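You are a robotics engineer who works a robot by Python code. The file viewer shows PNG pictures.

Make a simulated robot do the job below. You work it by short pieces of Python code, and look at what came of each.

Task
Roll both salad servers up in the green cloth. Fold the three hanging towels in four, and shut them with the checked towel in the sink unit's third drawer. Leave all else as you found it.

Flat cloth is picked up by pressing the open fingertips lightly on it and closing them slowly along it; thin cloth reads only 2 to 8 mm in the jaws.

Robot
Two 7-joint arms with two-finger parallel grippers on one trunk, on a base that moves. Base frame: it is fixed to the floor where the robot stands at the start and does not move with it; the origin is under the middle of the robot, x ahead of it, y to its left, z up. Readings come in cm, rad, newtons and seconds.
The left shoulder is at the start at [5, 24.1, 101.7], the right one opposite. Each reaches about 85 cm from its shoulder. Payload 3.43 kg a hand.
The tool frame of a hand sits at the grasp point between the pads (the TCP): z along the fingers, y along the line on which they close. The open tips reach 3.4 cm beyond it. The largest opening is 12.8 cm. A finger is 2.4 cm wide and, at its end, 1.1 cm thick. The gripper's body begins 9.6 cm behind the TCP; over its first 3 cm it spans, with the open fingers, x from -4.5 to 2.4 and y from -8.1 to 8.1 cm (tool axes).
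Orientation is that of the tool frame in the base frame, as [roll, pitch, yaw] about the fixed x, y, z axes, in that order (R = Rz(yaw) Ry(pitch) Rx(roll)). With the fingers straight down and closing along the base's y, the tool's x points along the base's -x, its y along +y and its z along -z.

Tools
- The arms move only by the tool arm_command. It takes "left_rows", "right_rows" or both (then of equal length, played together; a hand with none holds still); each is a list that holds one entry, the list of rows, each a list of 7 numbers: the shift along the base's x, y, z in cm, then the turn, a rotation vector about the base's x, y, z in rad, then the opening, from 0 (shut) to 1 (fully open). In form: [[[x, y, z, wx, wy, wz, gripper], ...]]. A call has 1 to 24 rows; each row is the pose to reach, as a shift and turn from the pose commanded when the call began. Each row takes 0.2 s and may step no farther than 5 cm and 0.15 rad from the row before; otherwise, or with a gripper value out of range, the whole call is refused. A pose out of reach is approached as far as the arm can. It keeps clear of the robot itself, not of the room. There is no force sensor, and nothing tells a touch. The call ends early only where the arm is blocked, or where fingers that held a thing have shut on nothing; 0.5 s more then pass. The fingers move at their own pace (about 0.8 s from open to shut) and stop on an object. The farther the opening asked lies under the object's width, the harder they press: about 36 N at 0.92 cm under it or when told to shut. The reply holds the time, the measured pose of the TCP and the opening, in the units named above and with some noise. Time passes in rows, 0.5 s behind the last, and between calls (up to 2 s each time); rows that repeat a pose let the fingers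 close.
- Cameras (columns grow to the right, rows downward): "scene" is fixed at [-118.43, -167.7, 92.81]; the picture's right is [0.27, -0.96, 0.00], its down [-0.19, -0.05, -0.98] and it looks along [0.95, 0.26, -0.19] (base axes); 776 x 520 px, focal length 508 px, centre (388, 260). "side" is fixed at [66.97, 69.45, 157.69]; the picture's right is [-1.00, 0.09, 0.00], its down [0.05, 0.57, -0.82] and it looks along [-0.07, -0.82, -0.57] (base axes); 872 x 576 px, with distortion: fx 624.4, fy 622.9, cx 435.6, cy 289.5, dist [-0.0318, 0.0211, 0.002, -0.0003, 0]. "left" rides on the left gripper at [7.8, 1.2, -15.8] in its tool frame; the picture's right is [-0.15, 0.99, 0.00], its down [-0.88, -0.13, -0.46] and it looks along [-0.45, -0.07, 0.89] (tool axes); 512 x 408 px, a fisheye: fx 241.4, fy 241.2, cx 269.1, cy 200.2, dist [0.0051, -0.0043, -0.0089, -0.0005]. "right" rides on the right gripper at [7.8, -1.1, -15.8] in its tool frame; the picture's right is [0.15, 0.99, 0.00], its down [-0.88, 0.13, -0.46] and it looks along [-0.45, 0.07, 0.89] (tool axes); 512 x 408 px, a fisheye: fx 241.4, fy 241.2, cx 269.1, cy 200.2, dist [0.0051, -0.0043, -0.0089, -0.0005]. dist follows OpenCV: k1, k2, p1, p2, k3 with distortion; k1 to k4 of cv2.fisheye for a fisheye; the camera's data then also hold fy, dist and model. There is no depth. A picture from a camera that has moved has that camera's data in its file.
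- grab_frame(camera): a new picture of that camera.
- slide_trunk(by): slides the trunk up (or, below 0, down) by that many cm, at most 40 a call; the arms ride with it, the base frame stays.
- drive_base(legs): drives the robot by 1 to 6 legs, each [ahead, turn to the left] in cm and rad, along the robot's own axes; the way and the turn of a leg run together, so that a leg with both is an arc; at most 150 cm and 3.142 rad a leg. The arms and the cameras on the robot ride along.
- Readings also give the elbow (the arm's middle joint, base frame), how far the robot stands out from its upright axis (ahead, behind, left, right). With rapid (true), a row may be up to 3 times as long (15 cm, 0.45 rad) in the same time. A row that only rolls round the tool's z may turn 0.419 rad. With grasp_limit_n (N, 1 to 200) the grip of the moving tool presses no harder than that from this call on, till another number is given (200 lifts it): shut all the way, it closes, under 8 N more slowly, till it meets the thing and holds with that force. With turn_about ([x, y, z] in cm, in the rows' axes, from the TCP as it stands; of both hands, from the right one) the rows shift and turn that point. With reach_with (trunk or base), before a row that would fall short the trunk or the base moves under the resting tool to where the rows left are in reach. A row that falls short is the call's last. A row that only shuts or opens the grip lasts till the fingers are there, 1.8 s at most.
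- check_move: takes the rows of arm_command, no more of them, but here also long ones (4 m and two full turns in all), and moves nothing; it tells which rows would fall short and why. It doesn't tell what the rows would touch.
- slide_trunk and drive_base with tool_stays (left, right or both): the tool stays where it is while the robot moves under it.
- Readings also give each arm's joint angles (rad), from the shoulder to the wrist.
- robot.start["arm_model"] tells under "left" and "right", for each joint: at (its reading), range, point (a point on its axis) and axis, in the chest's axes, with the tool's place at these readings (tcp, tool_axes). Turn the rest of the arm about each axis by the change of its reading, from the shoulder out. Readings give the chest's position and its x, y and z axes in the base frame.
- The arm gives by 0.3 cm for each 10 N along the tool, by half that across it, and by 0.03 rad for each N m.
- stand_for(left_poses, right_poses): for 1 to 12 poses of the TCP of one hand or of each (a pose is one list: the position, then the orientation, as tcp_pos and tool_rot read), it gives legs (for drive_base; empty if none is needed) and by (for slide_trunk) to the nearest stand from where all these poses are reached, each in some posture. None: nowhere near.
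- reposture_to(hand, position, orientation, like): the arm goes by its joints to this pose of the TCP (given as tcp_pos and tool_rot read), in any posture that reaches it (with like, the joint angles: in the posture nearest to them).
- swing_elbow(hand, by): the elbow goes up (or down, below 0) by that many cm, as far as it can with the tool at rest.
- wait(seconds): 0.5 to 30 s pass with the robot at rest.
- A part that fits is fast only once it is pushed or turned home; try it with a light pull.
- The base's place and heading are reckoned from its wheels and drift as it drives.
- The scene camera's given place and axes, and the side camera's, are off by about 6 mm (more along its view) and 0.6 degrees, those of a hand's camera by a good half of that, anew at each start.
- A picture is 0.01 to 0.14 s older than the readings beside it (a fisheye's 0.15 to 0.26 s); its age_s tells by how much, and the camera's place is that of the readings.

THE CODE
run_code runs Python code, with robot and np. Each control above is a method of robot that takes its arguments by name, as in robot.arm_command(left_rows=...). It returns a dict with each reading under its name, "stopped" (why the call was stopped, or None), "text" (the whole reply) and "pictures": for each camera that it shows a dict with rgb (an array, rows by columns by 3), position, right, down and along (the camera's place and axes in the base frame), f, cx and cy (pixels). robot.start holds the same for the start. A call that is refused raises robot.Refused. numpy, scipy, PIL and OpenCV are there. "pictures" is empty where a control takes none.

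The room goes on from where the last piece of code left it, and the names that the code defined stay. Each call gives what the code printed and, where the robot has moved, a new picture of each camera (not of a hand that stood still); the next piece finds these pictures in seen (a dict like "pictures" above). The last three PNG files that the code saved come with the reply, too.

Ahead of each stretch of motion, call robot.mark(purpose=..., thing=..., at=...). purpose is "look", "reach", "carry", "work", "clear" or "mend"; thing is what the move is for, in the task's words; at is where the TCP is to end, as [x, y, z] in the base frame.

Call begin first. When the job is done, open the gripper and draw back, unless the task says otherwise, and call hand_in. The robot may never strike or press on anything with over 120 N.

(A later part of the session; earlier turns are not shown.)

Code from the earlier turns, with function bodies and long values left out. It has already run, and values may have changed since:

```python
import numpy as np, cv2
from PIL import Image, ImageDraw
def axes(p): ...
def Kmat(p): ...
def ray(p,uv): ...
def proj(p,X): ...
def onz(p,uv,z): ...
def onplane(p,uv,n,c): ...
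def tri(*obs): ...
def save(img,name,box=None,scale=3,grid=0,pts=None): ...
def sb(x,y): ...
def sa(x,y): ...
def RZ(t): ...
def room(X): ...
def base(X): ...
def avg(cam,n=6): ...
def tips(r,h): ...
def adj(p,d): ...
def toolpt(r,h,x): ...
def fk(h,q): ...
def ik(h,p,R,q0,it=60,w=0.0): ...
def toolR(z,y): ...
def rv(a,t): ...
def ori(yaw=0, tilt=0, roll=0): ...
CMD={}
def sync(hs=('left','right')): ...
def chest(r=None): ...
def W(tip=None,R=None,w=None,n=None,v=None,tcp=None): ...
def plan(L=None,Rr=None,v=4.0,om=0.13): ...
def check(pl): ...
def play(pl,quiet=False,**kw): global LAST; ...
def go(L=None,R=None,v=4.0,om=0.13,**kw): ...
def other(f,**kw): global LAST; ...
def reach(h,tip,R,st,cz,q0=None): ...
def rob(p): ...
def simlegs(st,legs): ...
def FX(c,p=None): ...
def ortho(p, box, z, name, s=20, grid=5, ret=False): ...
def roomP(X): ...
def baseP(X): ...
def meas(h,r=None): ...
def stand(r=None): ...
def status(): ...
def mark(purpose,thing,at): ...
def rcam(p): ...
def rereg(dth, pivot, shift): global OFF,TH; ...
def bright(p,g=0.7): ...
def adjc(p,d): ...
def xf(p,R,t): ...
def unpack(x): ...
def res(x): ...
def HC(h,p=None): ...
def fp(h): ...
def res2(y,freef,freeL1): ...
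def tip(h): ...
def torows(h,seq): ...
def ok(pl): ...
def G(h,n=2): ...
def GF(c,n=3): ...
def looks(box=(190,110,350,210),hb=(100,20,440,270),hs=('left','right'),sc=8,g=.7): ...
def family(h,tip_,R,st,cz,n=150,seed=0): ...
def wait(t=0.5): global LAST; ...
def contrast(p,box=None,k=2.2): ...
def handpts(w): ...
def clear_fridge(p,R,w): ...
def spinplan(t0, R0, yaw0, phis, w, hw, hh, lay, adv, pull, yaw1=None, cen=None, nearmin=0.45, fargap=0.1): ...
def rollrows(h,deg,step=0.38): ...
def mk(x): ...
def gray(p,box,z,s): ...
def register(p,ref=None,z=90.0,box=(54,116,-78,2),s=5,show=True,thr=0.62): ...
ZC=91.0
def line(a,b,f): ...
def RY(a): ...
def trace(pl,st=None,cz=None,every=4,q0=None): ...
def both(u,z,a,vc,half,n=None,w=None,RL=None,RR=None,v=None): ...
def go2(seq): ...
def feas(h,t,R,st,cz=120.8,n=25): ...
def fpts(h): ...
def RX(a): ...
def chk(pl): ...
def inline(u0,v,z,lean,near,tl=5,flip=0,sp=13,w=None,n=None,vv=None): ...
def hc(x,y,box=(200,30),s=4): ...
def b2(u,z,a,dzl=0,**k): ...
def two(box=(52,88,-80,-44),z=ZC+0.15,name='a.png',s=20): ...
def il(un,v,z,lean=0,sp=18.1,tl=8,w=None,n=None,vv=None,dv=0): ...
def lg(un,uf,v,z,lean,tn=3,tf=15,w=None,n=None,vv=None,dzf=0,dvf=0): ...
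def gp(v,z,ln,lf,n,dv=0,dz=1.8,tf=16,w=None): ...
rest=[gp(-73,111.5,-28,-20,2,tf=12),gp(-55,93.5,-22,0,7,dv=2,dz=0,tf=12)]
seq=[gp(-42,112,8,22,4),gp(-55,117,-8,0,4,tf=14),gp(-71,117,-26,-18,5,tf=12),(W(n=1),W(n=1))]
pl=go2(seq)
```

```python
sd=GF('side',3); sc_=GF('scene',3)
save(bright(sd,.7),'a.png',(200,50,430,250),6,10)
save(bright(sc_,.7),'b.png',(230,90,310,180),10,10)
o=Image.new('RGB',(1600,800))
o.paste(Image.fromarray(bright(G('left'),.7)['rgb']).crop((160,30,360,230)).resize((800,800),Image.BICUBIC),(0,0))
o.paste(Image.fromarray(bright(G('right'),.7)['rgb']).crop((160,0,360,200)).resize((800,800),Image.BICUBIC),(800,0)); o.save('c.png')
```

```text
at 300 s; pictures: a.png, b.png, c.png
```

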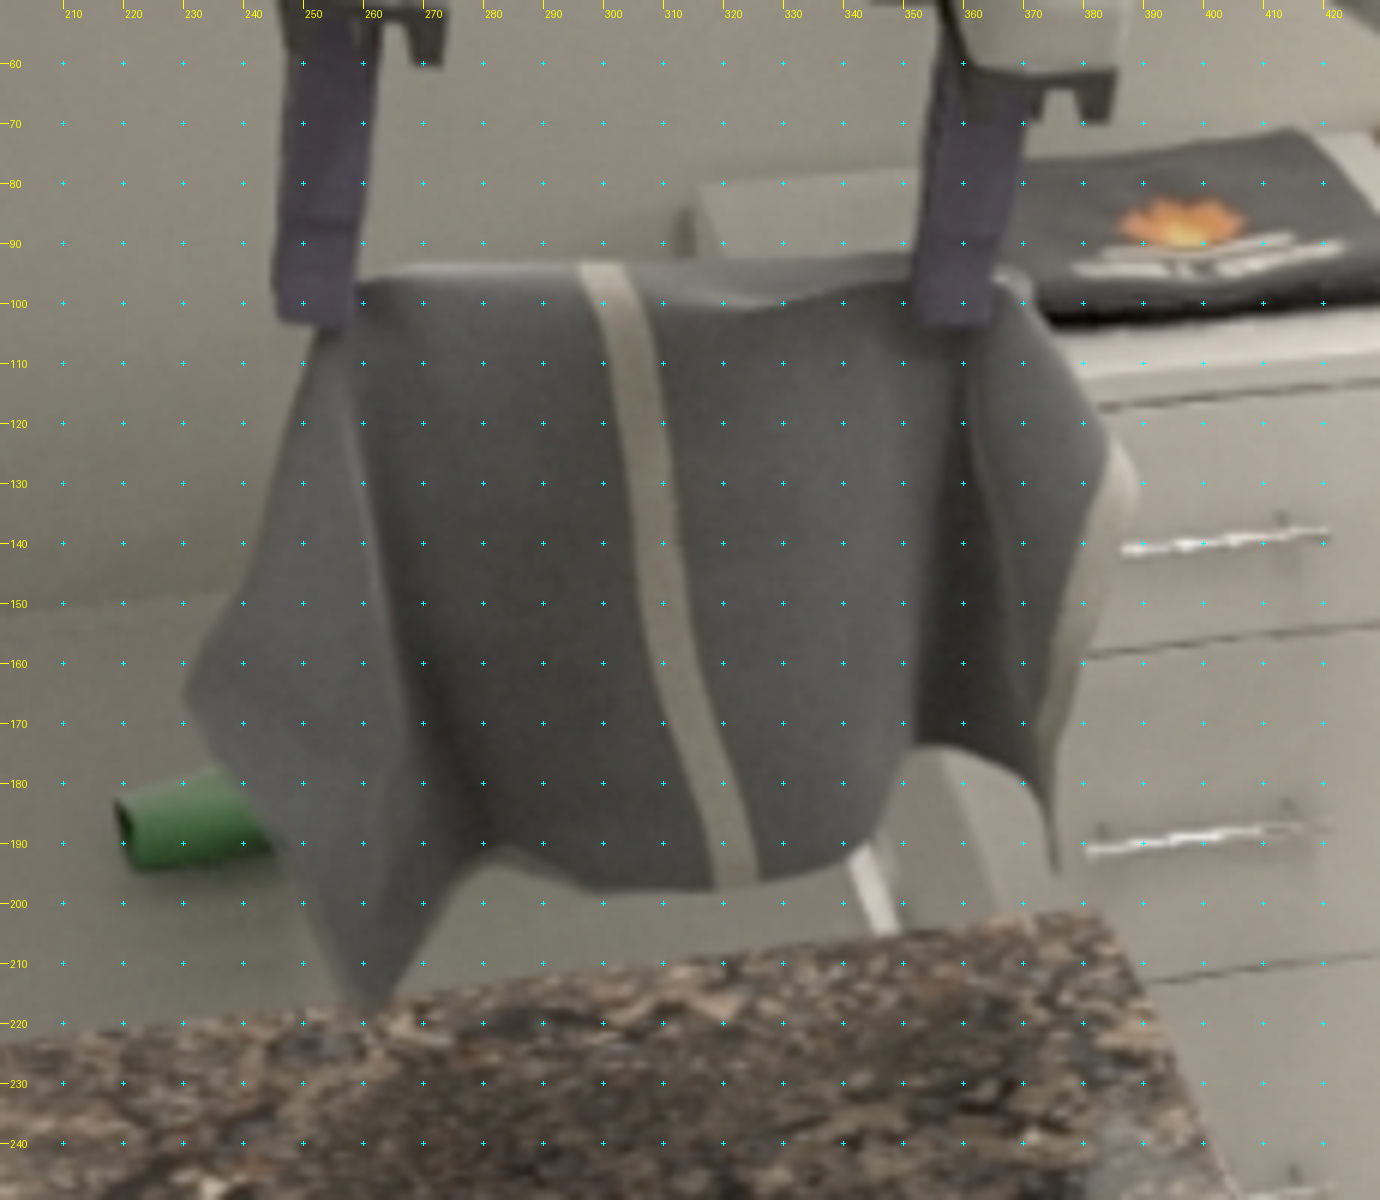

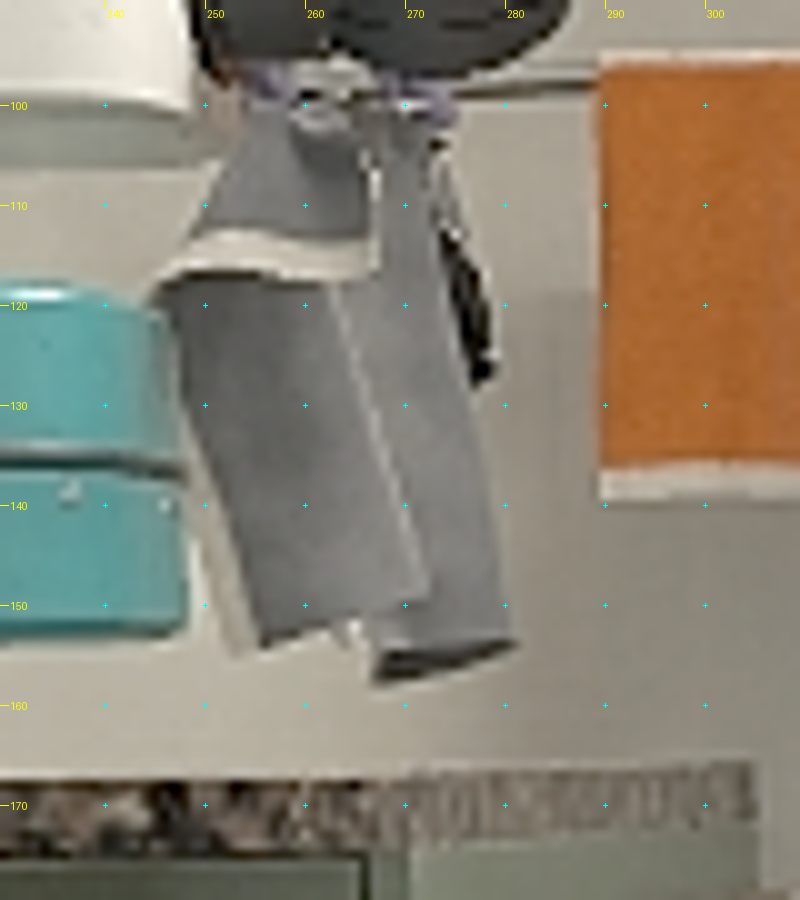

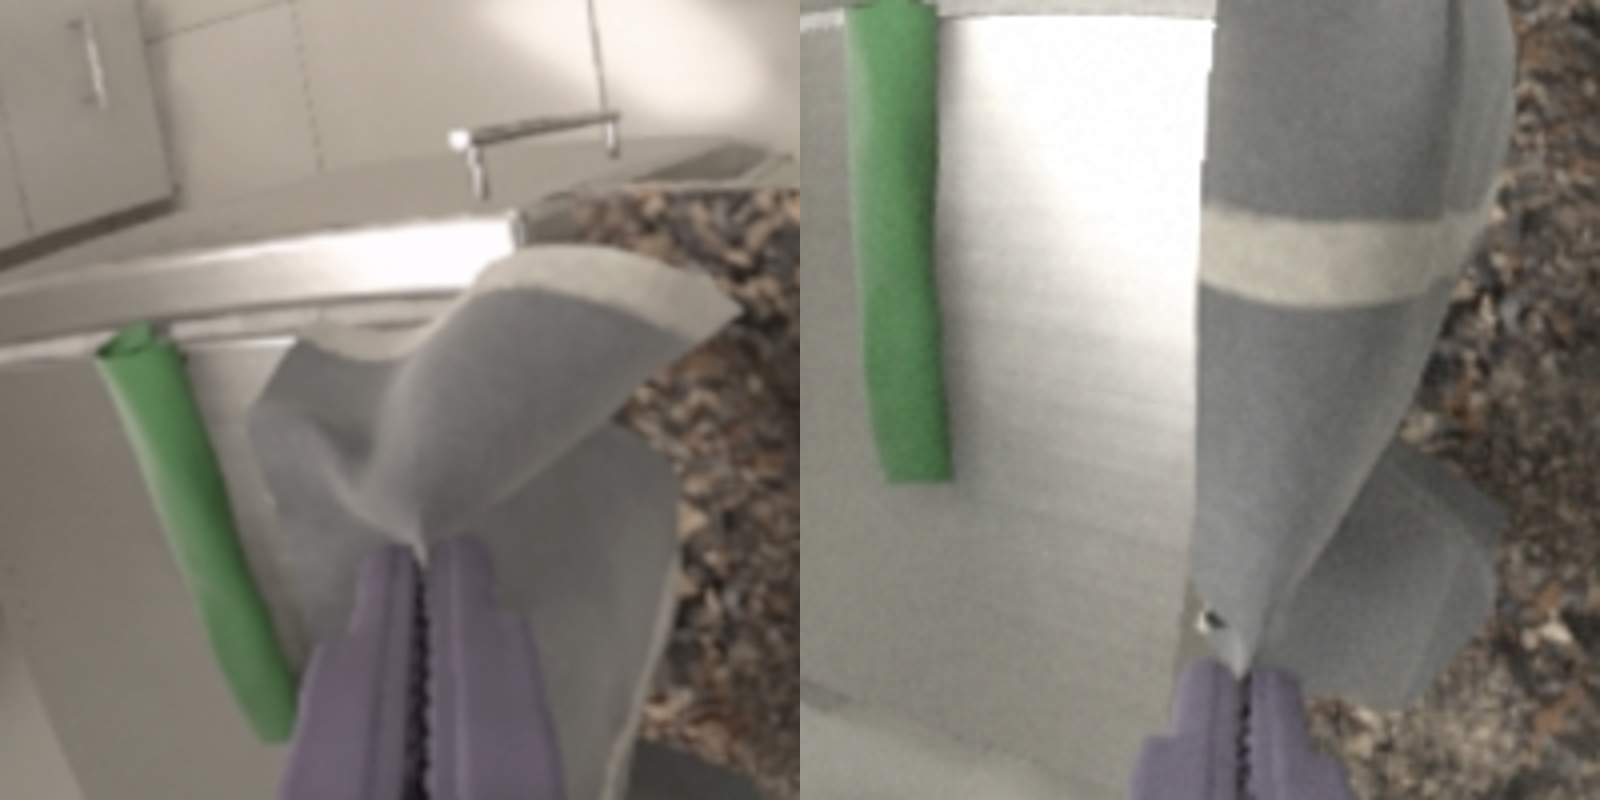

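```python
def gq(un,v,zn,zf,ln,lf,n,dv=0,tn=6,tf=12,w=None): return W((un,v,zn),RX(ln)@ori(0,tn),n=n,w=w),W((un+21,v+dv,zf),RX(lf)@ori(0,tf),n=n,w=w)
seq=[gq(70,-71.5,117.5,117.5,-24,-16,4,tn=16,tf=26),gq(67,-71.5,116.5,113.5,-24,-16,3,tn=14,tf=22),gq(57,-69,113,109.5,-26,-14,5,dv=1.5,tn=6,tf=14),gq(55,-62,102,101,-22,-6,4,dv=2,tn=2),gq(54.5,-55,94,94,-18,0,4,dv=2,tn=0,tf=10),(W(n=1),W(n=1))]
pl=go2(seq); ok(pl); play(pl)
two(box=(44,96,-80,-44),s=16)
save(bright(GF('side'),.7),'c.png',(200,160,450,300),6,10)
```

```text
21 rows: every row is in reach
left tip [ 54.46 -55.02  94.02] err [-0.04 -0.02  0.03] rot err [0.002, -0.002, -0.004] w 0.22 q [ 1.96  0.61 -2.01  2.31  1.72 -0.9   1.45] elbow [ 50. -19. 130.]
right tip [ 75.46 -53.04  94.04] err [-0.04 -0.04  0.04] rot err [-0.002, 0.002, 0.003] w 0.17 q [ 1.83  0.03 -1.92  1.36  1.73 -1.27  1.42] elbow [ 63. -81. 128.]
t 304.3 stand [25.619, -62.76, 0.125] chest z 120.72 out [53.0, 28.0, 47.0, 30.0] stopped None
at 305 s; pictures: scene, right, left, side, a.png, c.png
```

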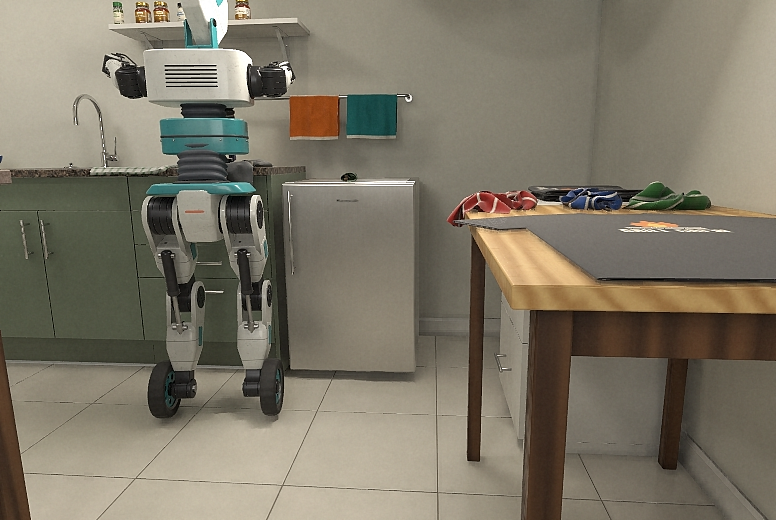

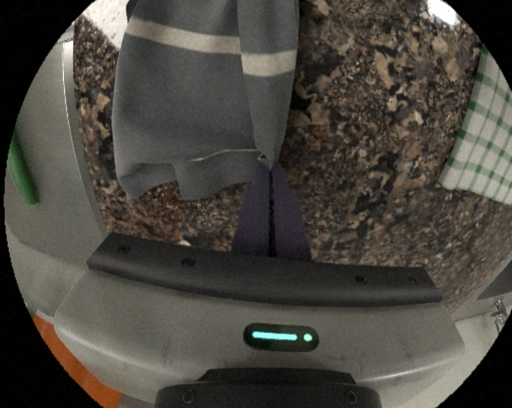

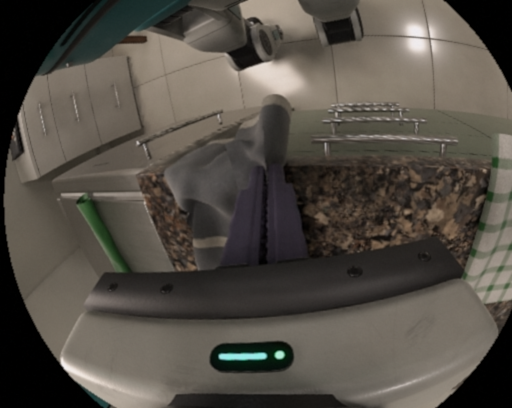

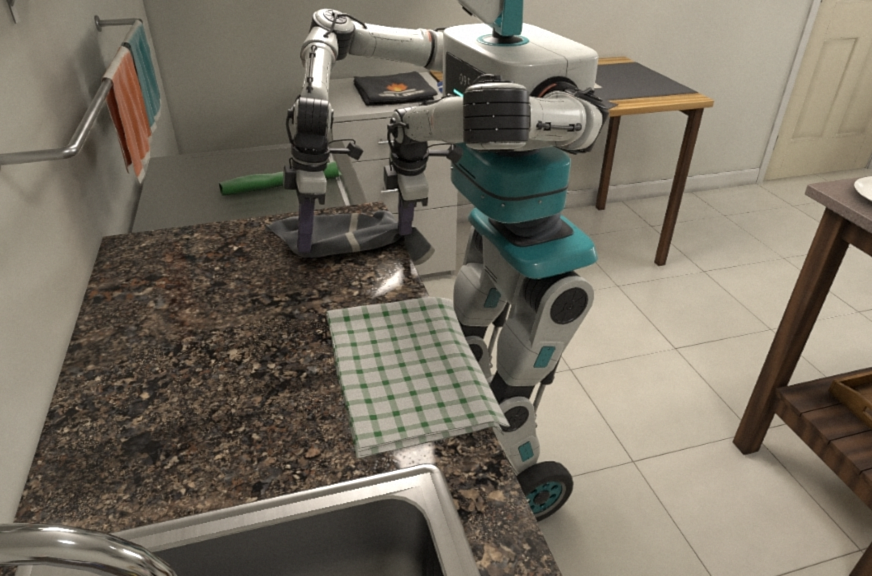

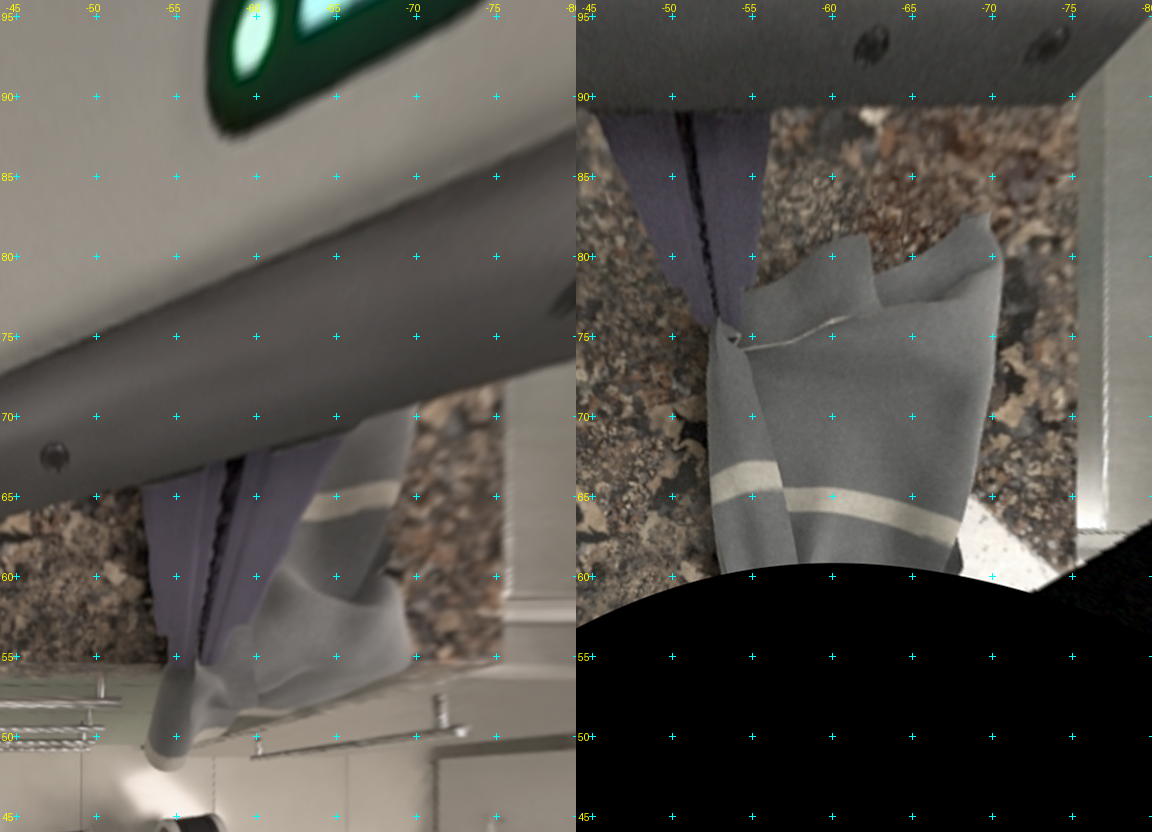

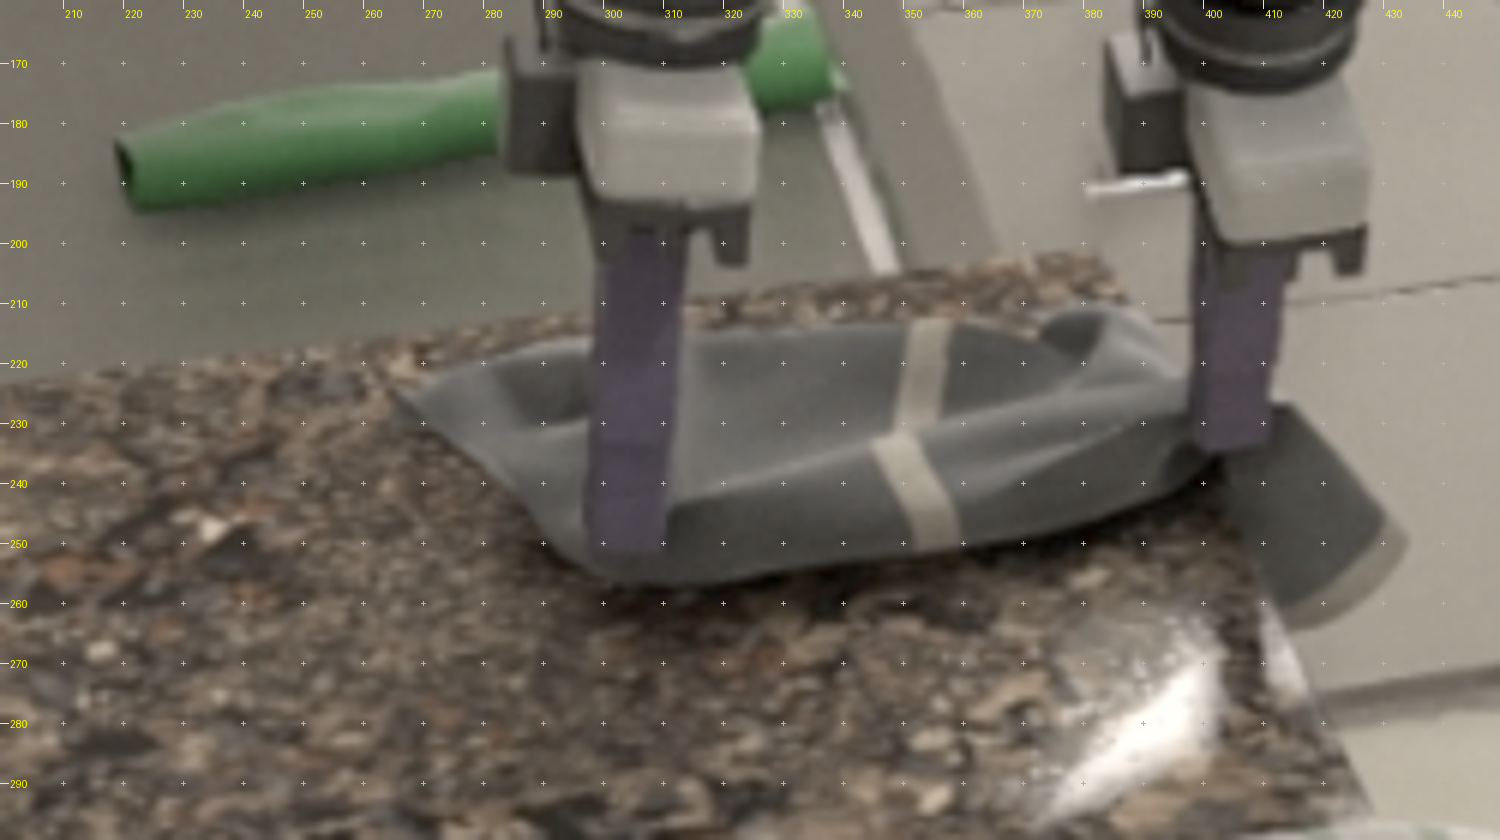

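```python
mark('mend','grey hanging towel',(78,-60,96))
seq=[(W((56,-54,94),RX(-18)@ori(0,2),n=2),W((77,-51.5,92.8),RX(0)@ori(0,10),n=2)),(None,W(w=3,n=3)),(None,W((77.5,-52,96.5),n=2)),(None,W((79.5,-59,96.5),ori(0,6),n=2)),(W(n=1),W(n=1))]
pl=go2(seq); ok(pl); play(pl)
r=G('right',4); sd=GF('side',4)
ortho(r,(64,90,-74,-46),ZC+0.3,'a.png',s=30,grid=2)
save(bright(sd,.7),'c.png',(240,190,400,280),9,10)
save(bright(r,.7),'b.png',(170,50,370,200),6,10)
```

```text
10 rows: every row is in reach
left tip [ 55.98 -53.94  94.01] err [-0.01  0.05  0.01] rot err [0.002, 0.0, -0.005] w 0.22 q [ 1.96  0.65 -2.02  2.3   1.69 -0.9   1.43] elbow [ 49. -18. 130.]
right tip [ 79.44 -58.98  96.51] err [-0.05 -0.    0.01] rot err [0.007, 0.004, 0.004] w 2.95 q [ 1.83  0.18 -1.89  1.3   1.8  -1.34  1.19] elbow [ 64. -86. 128.]
t 308.1 stand [25.621, -62.75, 0.125] chest z 120.8 out [57.0, 28.0, 48.0, 35.0] stopped None
at 308 s; pictures: scene, right, left, side, a.png, c.png, b.png
```

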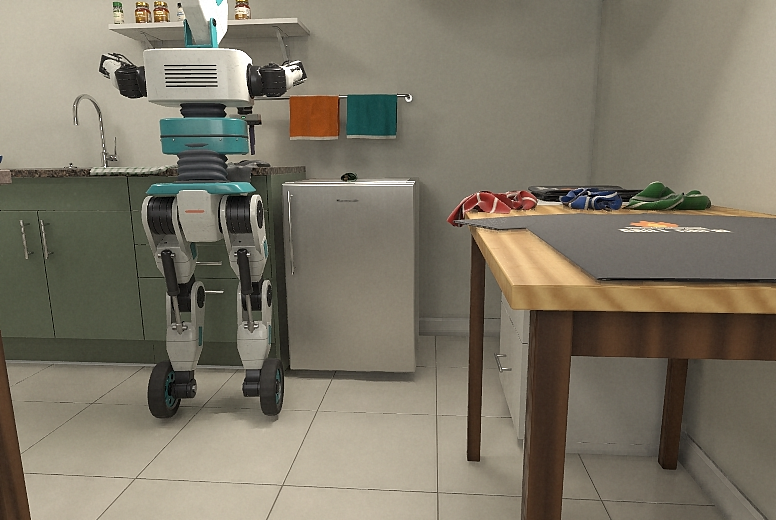

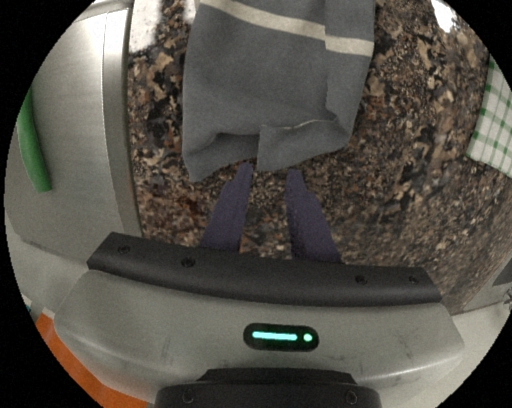

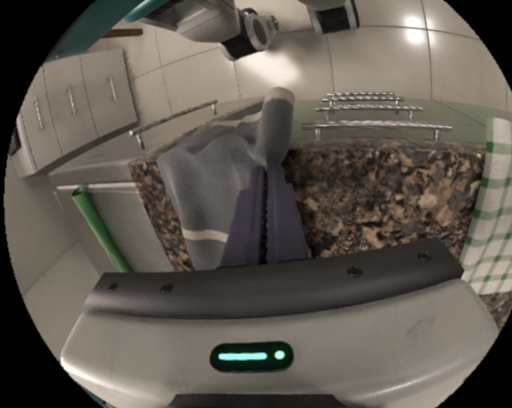

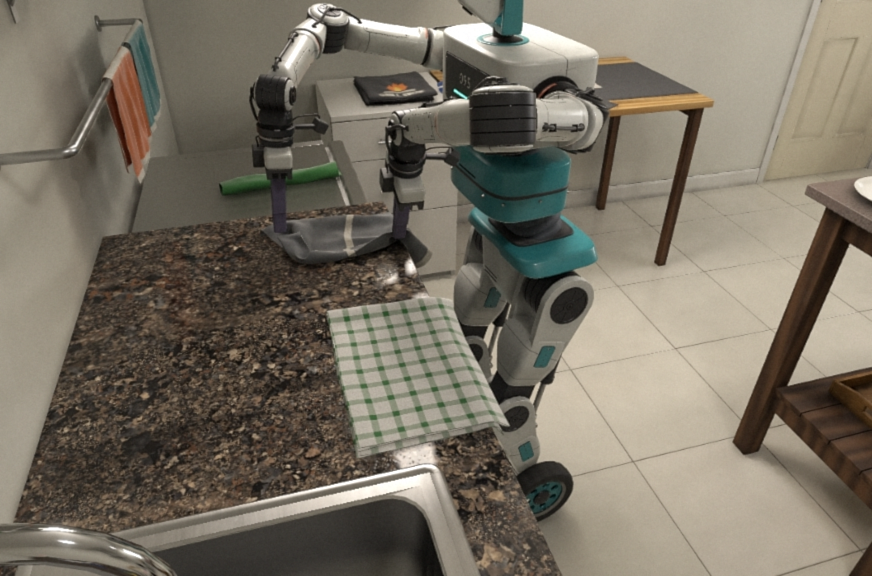

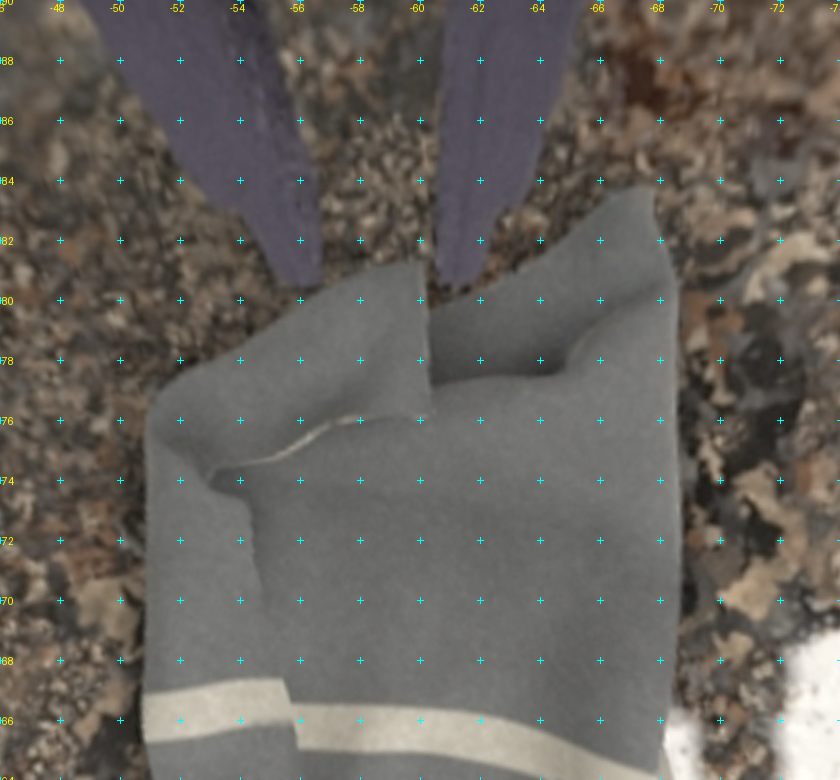

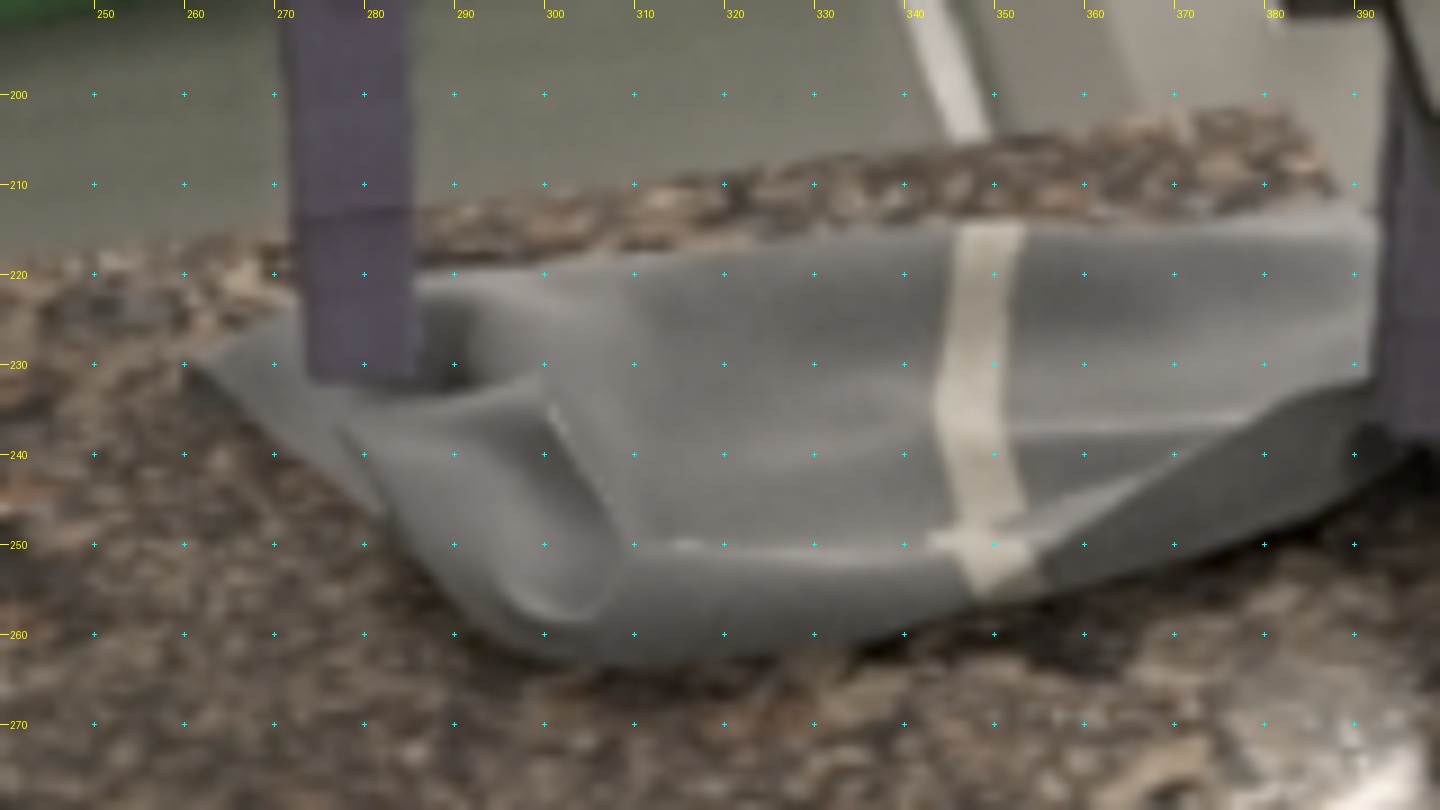

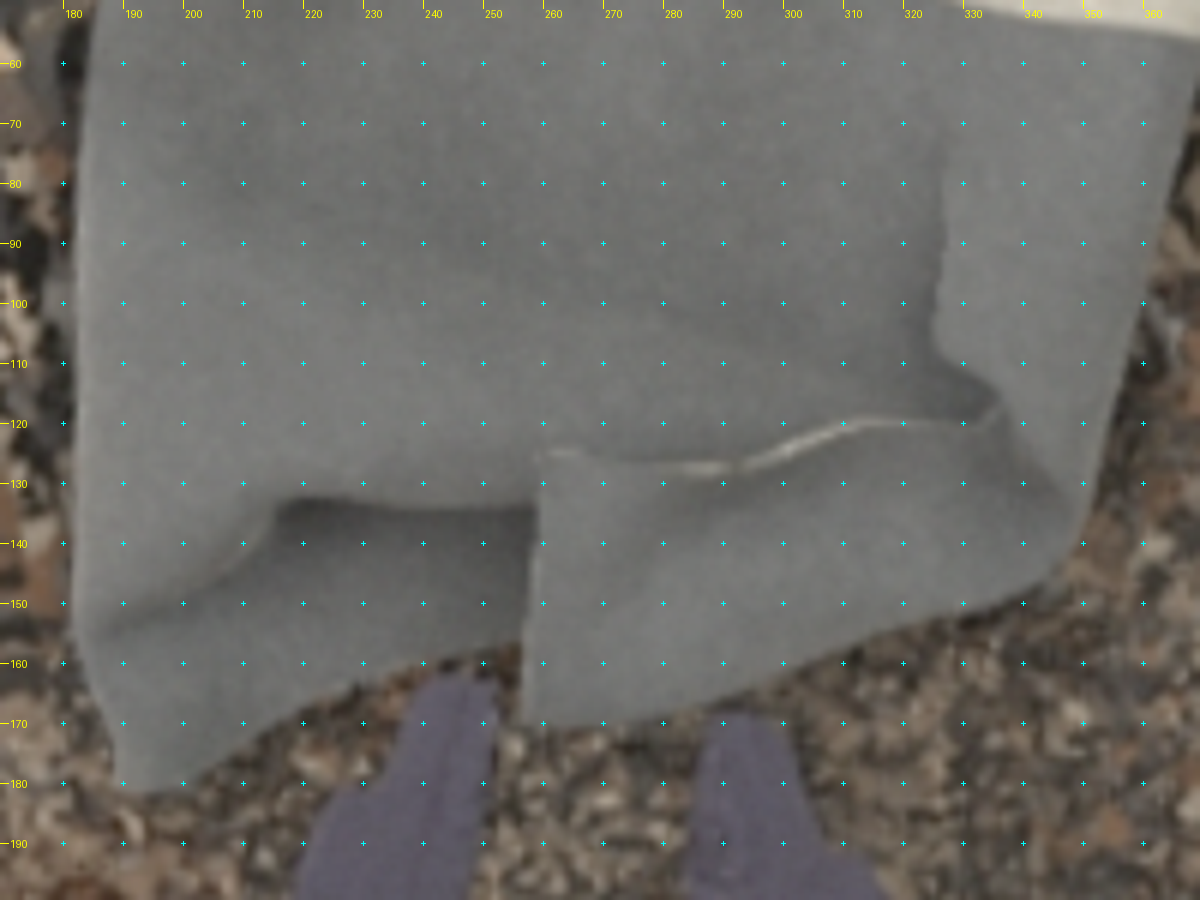

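```python
print('corner',tri((r,(259,125)),(sd,(300,231))))
print('crest',tri((r,(256.5,170)),(sd,(277,237))))
for uv,uv2 in [((290,128),(302,237)),((312,119.5),(306,244)),((333,119),(309,251)),((190,181),(261,230))]: print(tri((r,uv),(sd,uv2)))
sc_=GF('scene',5); save(bright(sc_,.7),'a.png',(225,145,290,180),20,5)
def epi(p,uv,q,zs=(91,92,93,94,95)): return [tuple(np.round(proj(q,onz(p,uv,z)[None])[0],1)) for z in zs]
print(epi(r,(259,125),sd)); print(epi(r,(256.5,170),sd)); print(epi(r,(259,125),sc_))
save(contrast(sd) if False else bright(sd,.7),'b.png',(255,210,325,270),18,5)
```

```text
corner (array([ 75.33, -60.43,  94.18]), [0.08, 0.08])
crest (array([ 80.09, -60.07,  93.67]), [0.04, 0.04])
(array([ 75.17, -57.67,  94.24]), [0.07, 0.07])
(array([ 74.42, -55.77,  93.52]), [0.16, 0.16])
(array([ 74.08, -53.69,  93.02]), [0.17, 0.17])
(array([ 83.29, -67.38,  91.9 ]), [0.11, 0.11])
Traceback (most recent call last):
  File "code124", line 6, in <module>
    print(epi(r,(259,125),sd)); print(epi(r,(256.5,170),sd)); print(epi(r,(259,125),sc_))
          ~~~^^^^^^^^^^^^^^^^
  File "code124", line 5, in epi
    def epi(p,uv,q,zs=(91,92,93,94,95)): return [tuple(np.round(proj(q,onz(p,uv,z)[None])[0],1)) for z in zs]
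                                                 ~~~~~^^^^^^^^^^^^^^^^^^^^^^^^^^^^^^^^^^^^^^^^^^
TypeError: 'numpy.float64' object is not iterable
at 308 s; pictures: a.png
```

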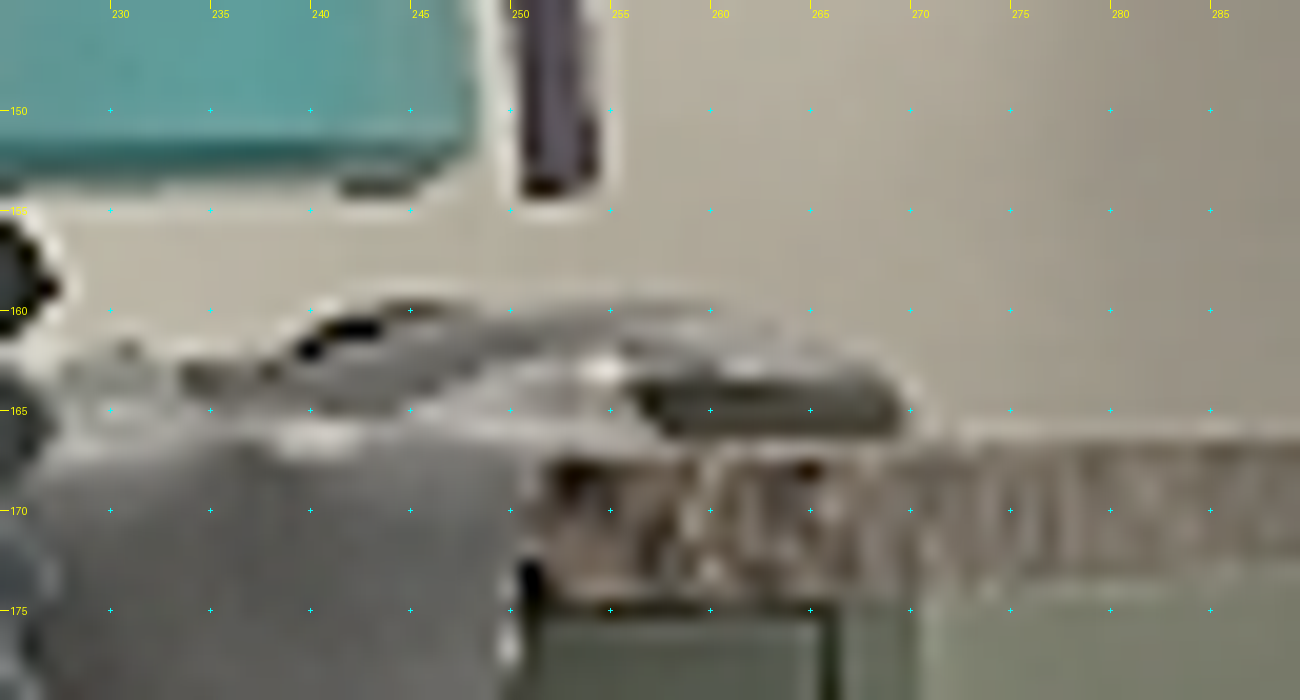

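```python
mark('reach','grey hanging towel',(77,-58,94.1))
Rc=RZ(np.radians(-35))@ori(0,0,60); hh=np.array([np.cos(np.radians(55)),np.sin(np.radians(55)),0]); C=np.array([75.35,-60.4,94.1])
print(np.round(Rc,2))
seq=[(None,W(C-1.0*hh+(0,0,3.5),Rc,w=3.5,n=8)),(None,W(C-0.5*hh,n=3)),(None,W(C+3*hh,n=4)),(None,W(n=2))]
pl=go2(seq); ok(pl); trace({'right':pl['right']},every=4); play(pl)
save(bright(G('right'),.7),'b.png',(170,80,370,240),6,10)
save(bright(GF('side'),.7),'c.png',(240,170,400,280),9,10)
```

```text
[[-0.82  0.29  0.5 ]
 [ 0.57  0.41  0.71]
 [ 0.    0.87 -0.5 ]]
19 rows: every row is in reach
right
  3 [ 77.6 -59.9  96.9] [ 1.84  0.56 -1.89  1.79  1.6  -0.93  1.59] e 0.0 elb [ 62. -98. 127.] m 0.68
  7 [ 75.7 -60.8  97.4] [ 1.68  0.89 -1.89  2.14  0.98 -0.58  2.18] e 0.0 elb [  57. -106.  122.] m 0.37
  11 [ 75.  -60.9  95.3] [ 1.31  0.99 -1.73  2.21  0.39 -0.51  2.57] e 0.0 elb [  54. -108.  116.] m 0.31
  15 [ 76.6 -58.7  94.1] [ 1.28  0.89 -1.71  2.12  0.37 -0.51  2.58] e 0.0 elb [  56. -106.  115.] m 0.4
  18 [ 77.1 -57.9  94.1] [ 1.29  0.86 -1.71  2.09  0.38 -0.52  2.58] e 0.0 elb [  57. -106.  115.] m 0.42
left tip [ 55.98 -53.97  94.02] err [-0.02  0.02  0.03] rot err [0.004, 0.0, -0.005] w 0.22 q [ 1.96  0.64 -2.02  2.29  1.69 -0.9   1.43] elbow [ 49. -18. 130.]
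right tip [ 77.1  -57.92  94.1 ] err [ 0.03  0.02 -0.01] rot err [0.002, -0.004, 0.003] w 3.55 q [ 1.25  0.87 -1.67  2.08  0.41 -0.51  2.53] elbow [  56. -106.  114.]
t 312.0 stand [25.619, -62.76, 0.125] chest z 120.87 out [54.0, 28.0, 48.0, 53.0] stopped None
at 312 s; pictures: scene, right, side, b.png, c.png
```

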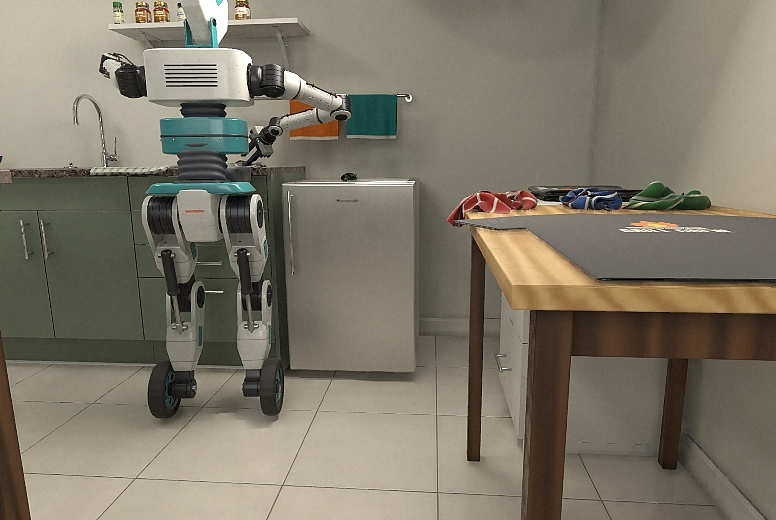

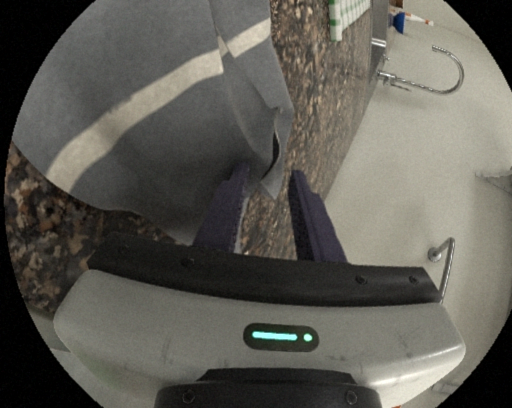

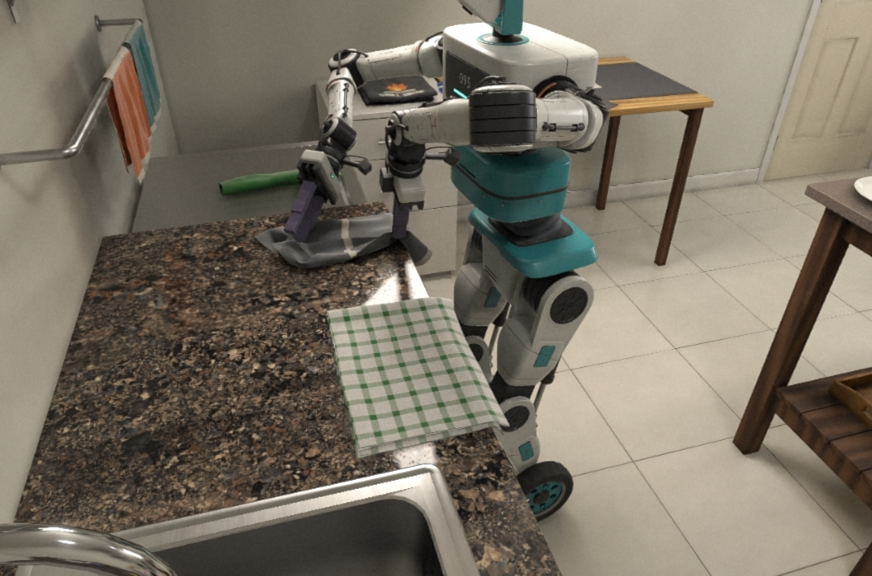

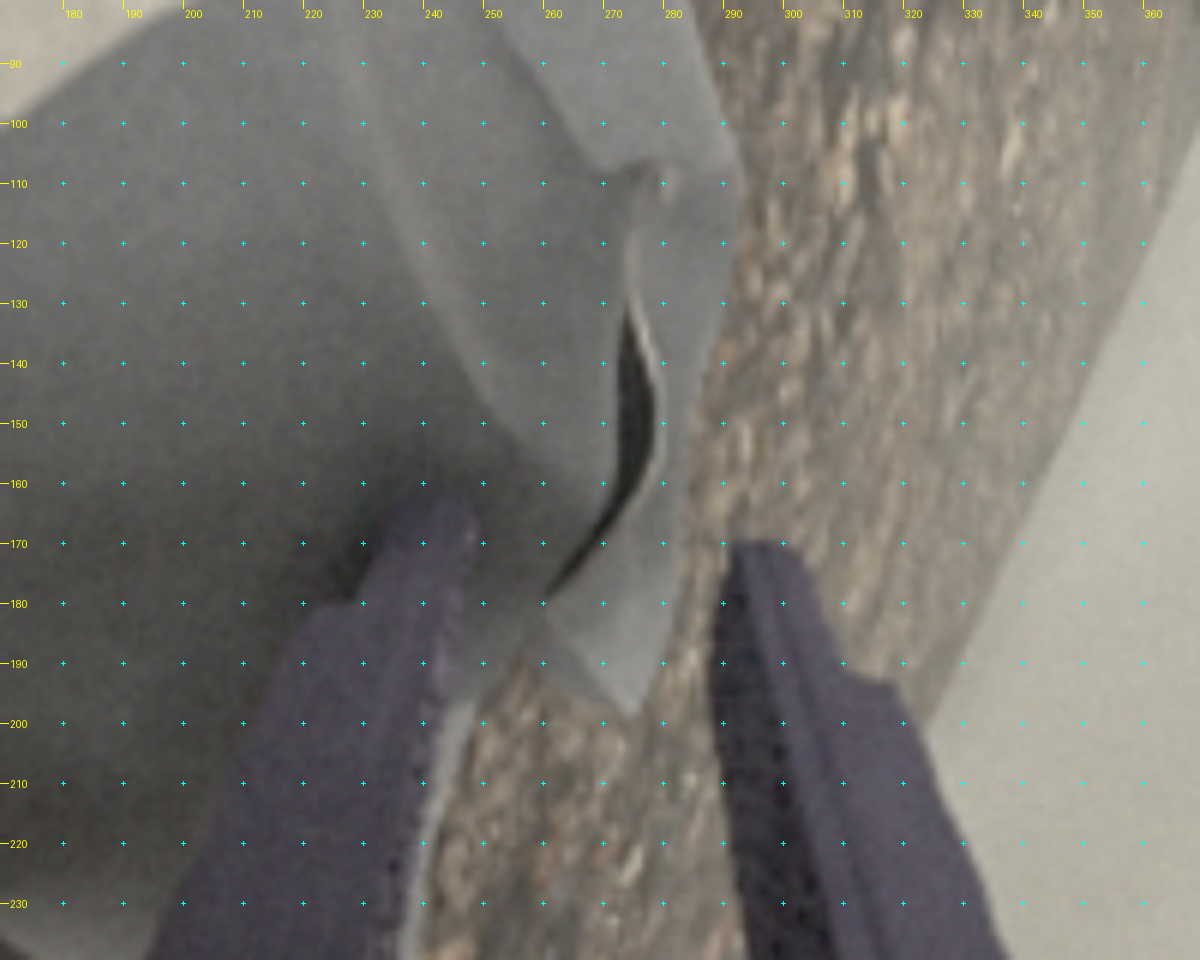

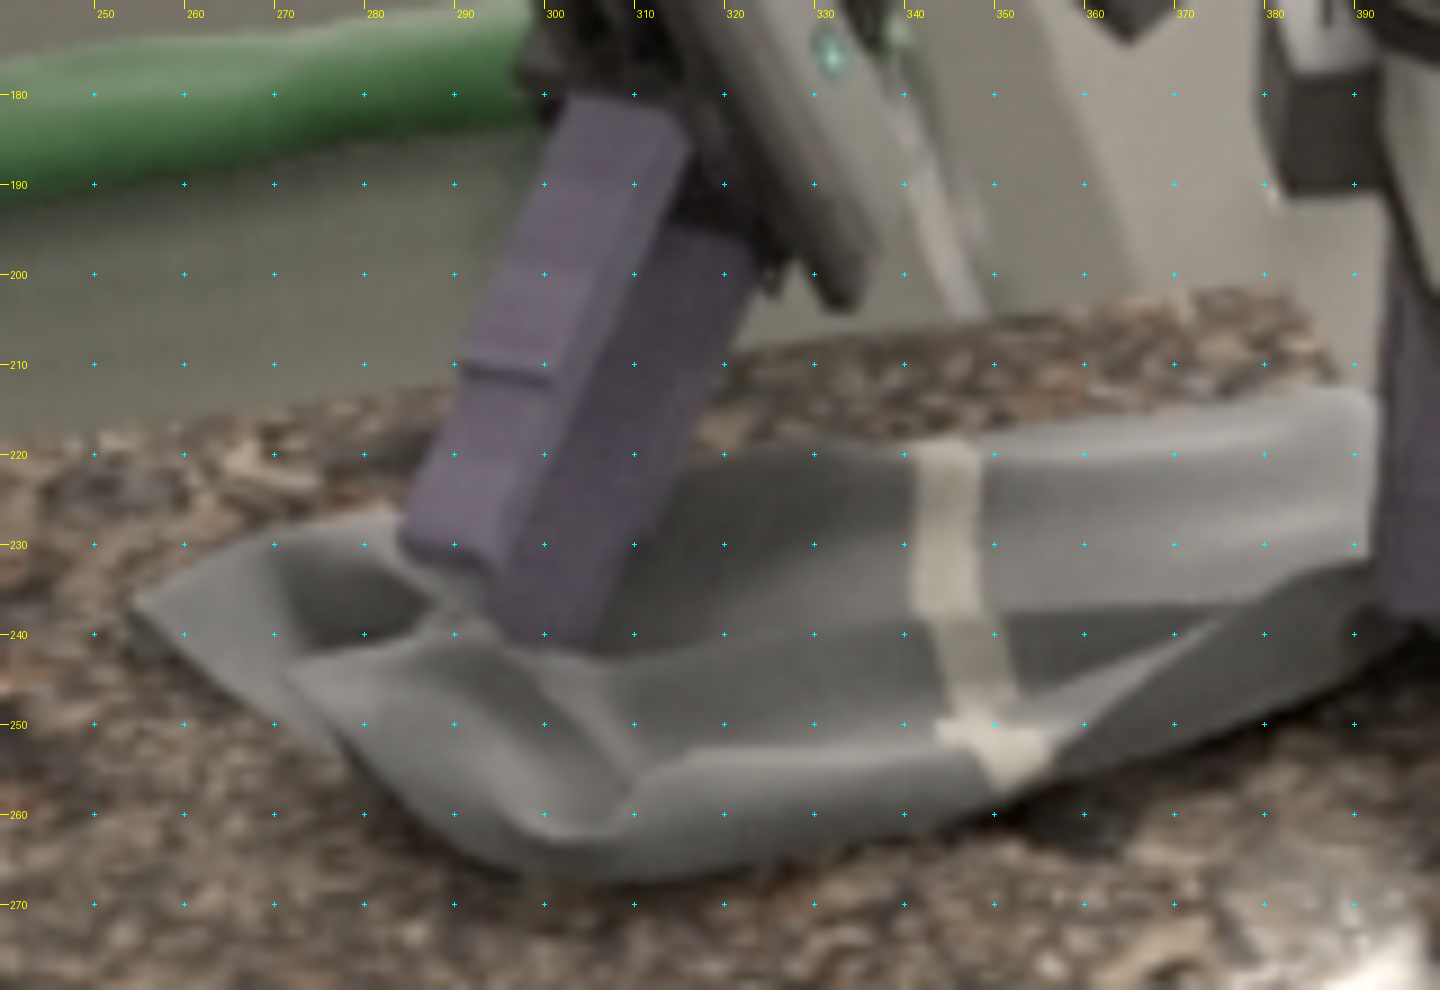

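```python
r=G('right',4); sd=GF('side',4)
p,R=CMD['right']; T=p+3.4*R[:,2]
for nm,a,b in [('corner',(259,181),(291,237)),('crest',(275,199),(271,244)),('edge',(278,148),(301,249)),('old pinch',(279,108),(309,258))]:
    X,e=tri((r,a),(sd,b)); print(nm,X,e,'tool',np.round(R.T@(X-T),2))
```

```text
corner [ 77.1  -58.59  93.79] [0.29, 0.29] tool [-0.4  -0.53 -0.29]
crest [ 81.41 -57.26  93.79] [0.0, 0.0] tool [-3.16  1.26  2.79]
edge [ 75.98 -54.78  93.44] [0.36, 0.36] tool [2.71 0.41 2.03]
old pinch [ 74.36 -51.77  92.46] [0.19, 0.19] tool [5.76 0.33 3.85]
at 312 s; pictures: none, as the robot has not moved
```

```python
Rc=RZ(np.radians(5))@ori(0,0,58)
seq=[(None,W((76.8,-58.8,97),n=2,w=3)),(None,W((79.6,-61,96.3),Rc,n=5)),(None,W((79.8,-60.5,94.4),n=2)),(None,W(n=2))]
pl=go2(seq); ok(pl); play(pl)
r=G('right',4); sd=GF('side',4)
save(bright(r,.7),'b.png',(170,80,370,240),6,10)
save(bright(sd,.7),'c.png',(240,190,340,280),12,10)
```

```text
12 rows: every row is in reach
left tip [ 55.99 -53.96  94.01] err [-0.01  0.03  0.02] rot err [0.004, 0.0, -0.005] w 0.22 q [ 1.96  0.65 -2.02  2.29  1.69 -0.9   1.43] elbow [ 49. -18. 130.]
right tip [ 79.77 -60.53  94.33] err [-0.02 -0.03 -0.07] rot err [0.001, -0.002, 0.003] w 2.95 q [ 1.83  0.53 -2.48  1.36  0.31  0.8   2.72] elbow [ 62. -97. 126.]
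t 315.0 stand [25.619, -62.76, 0.125] chest z 120.82 out [58.0, 28.0, 48.0, 46.0] stopped None
at 315 s; pictures: scene, right, side, b.png, c.png
```

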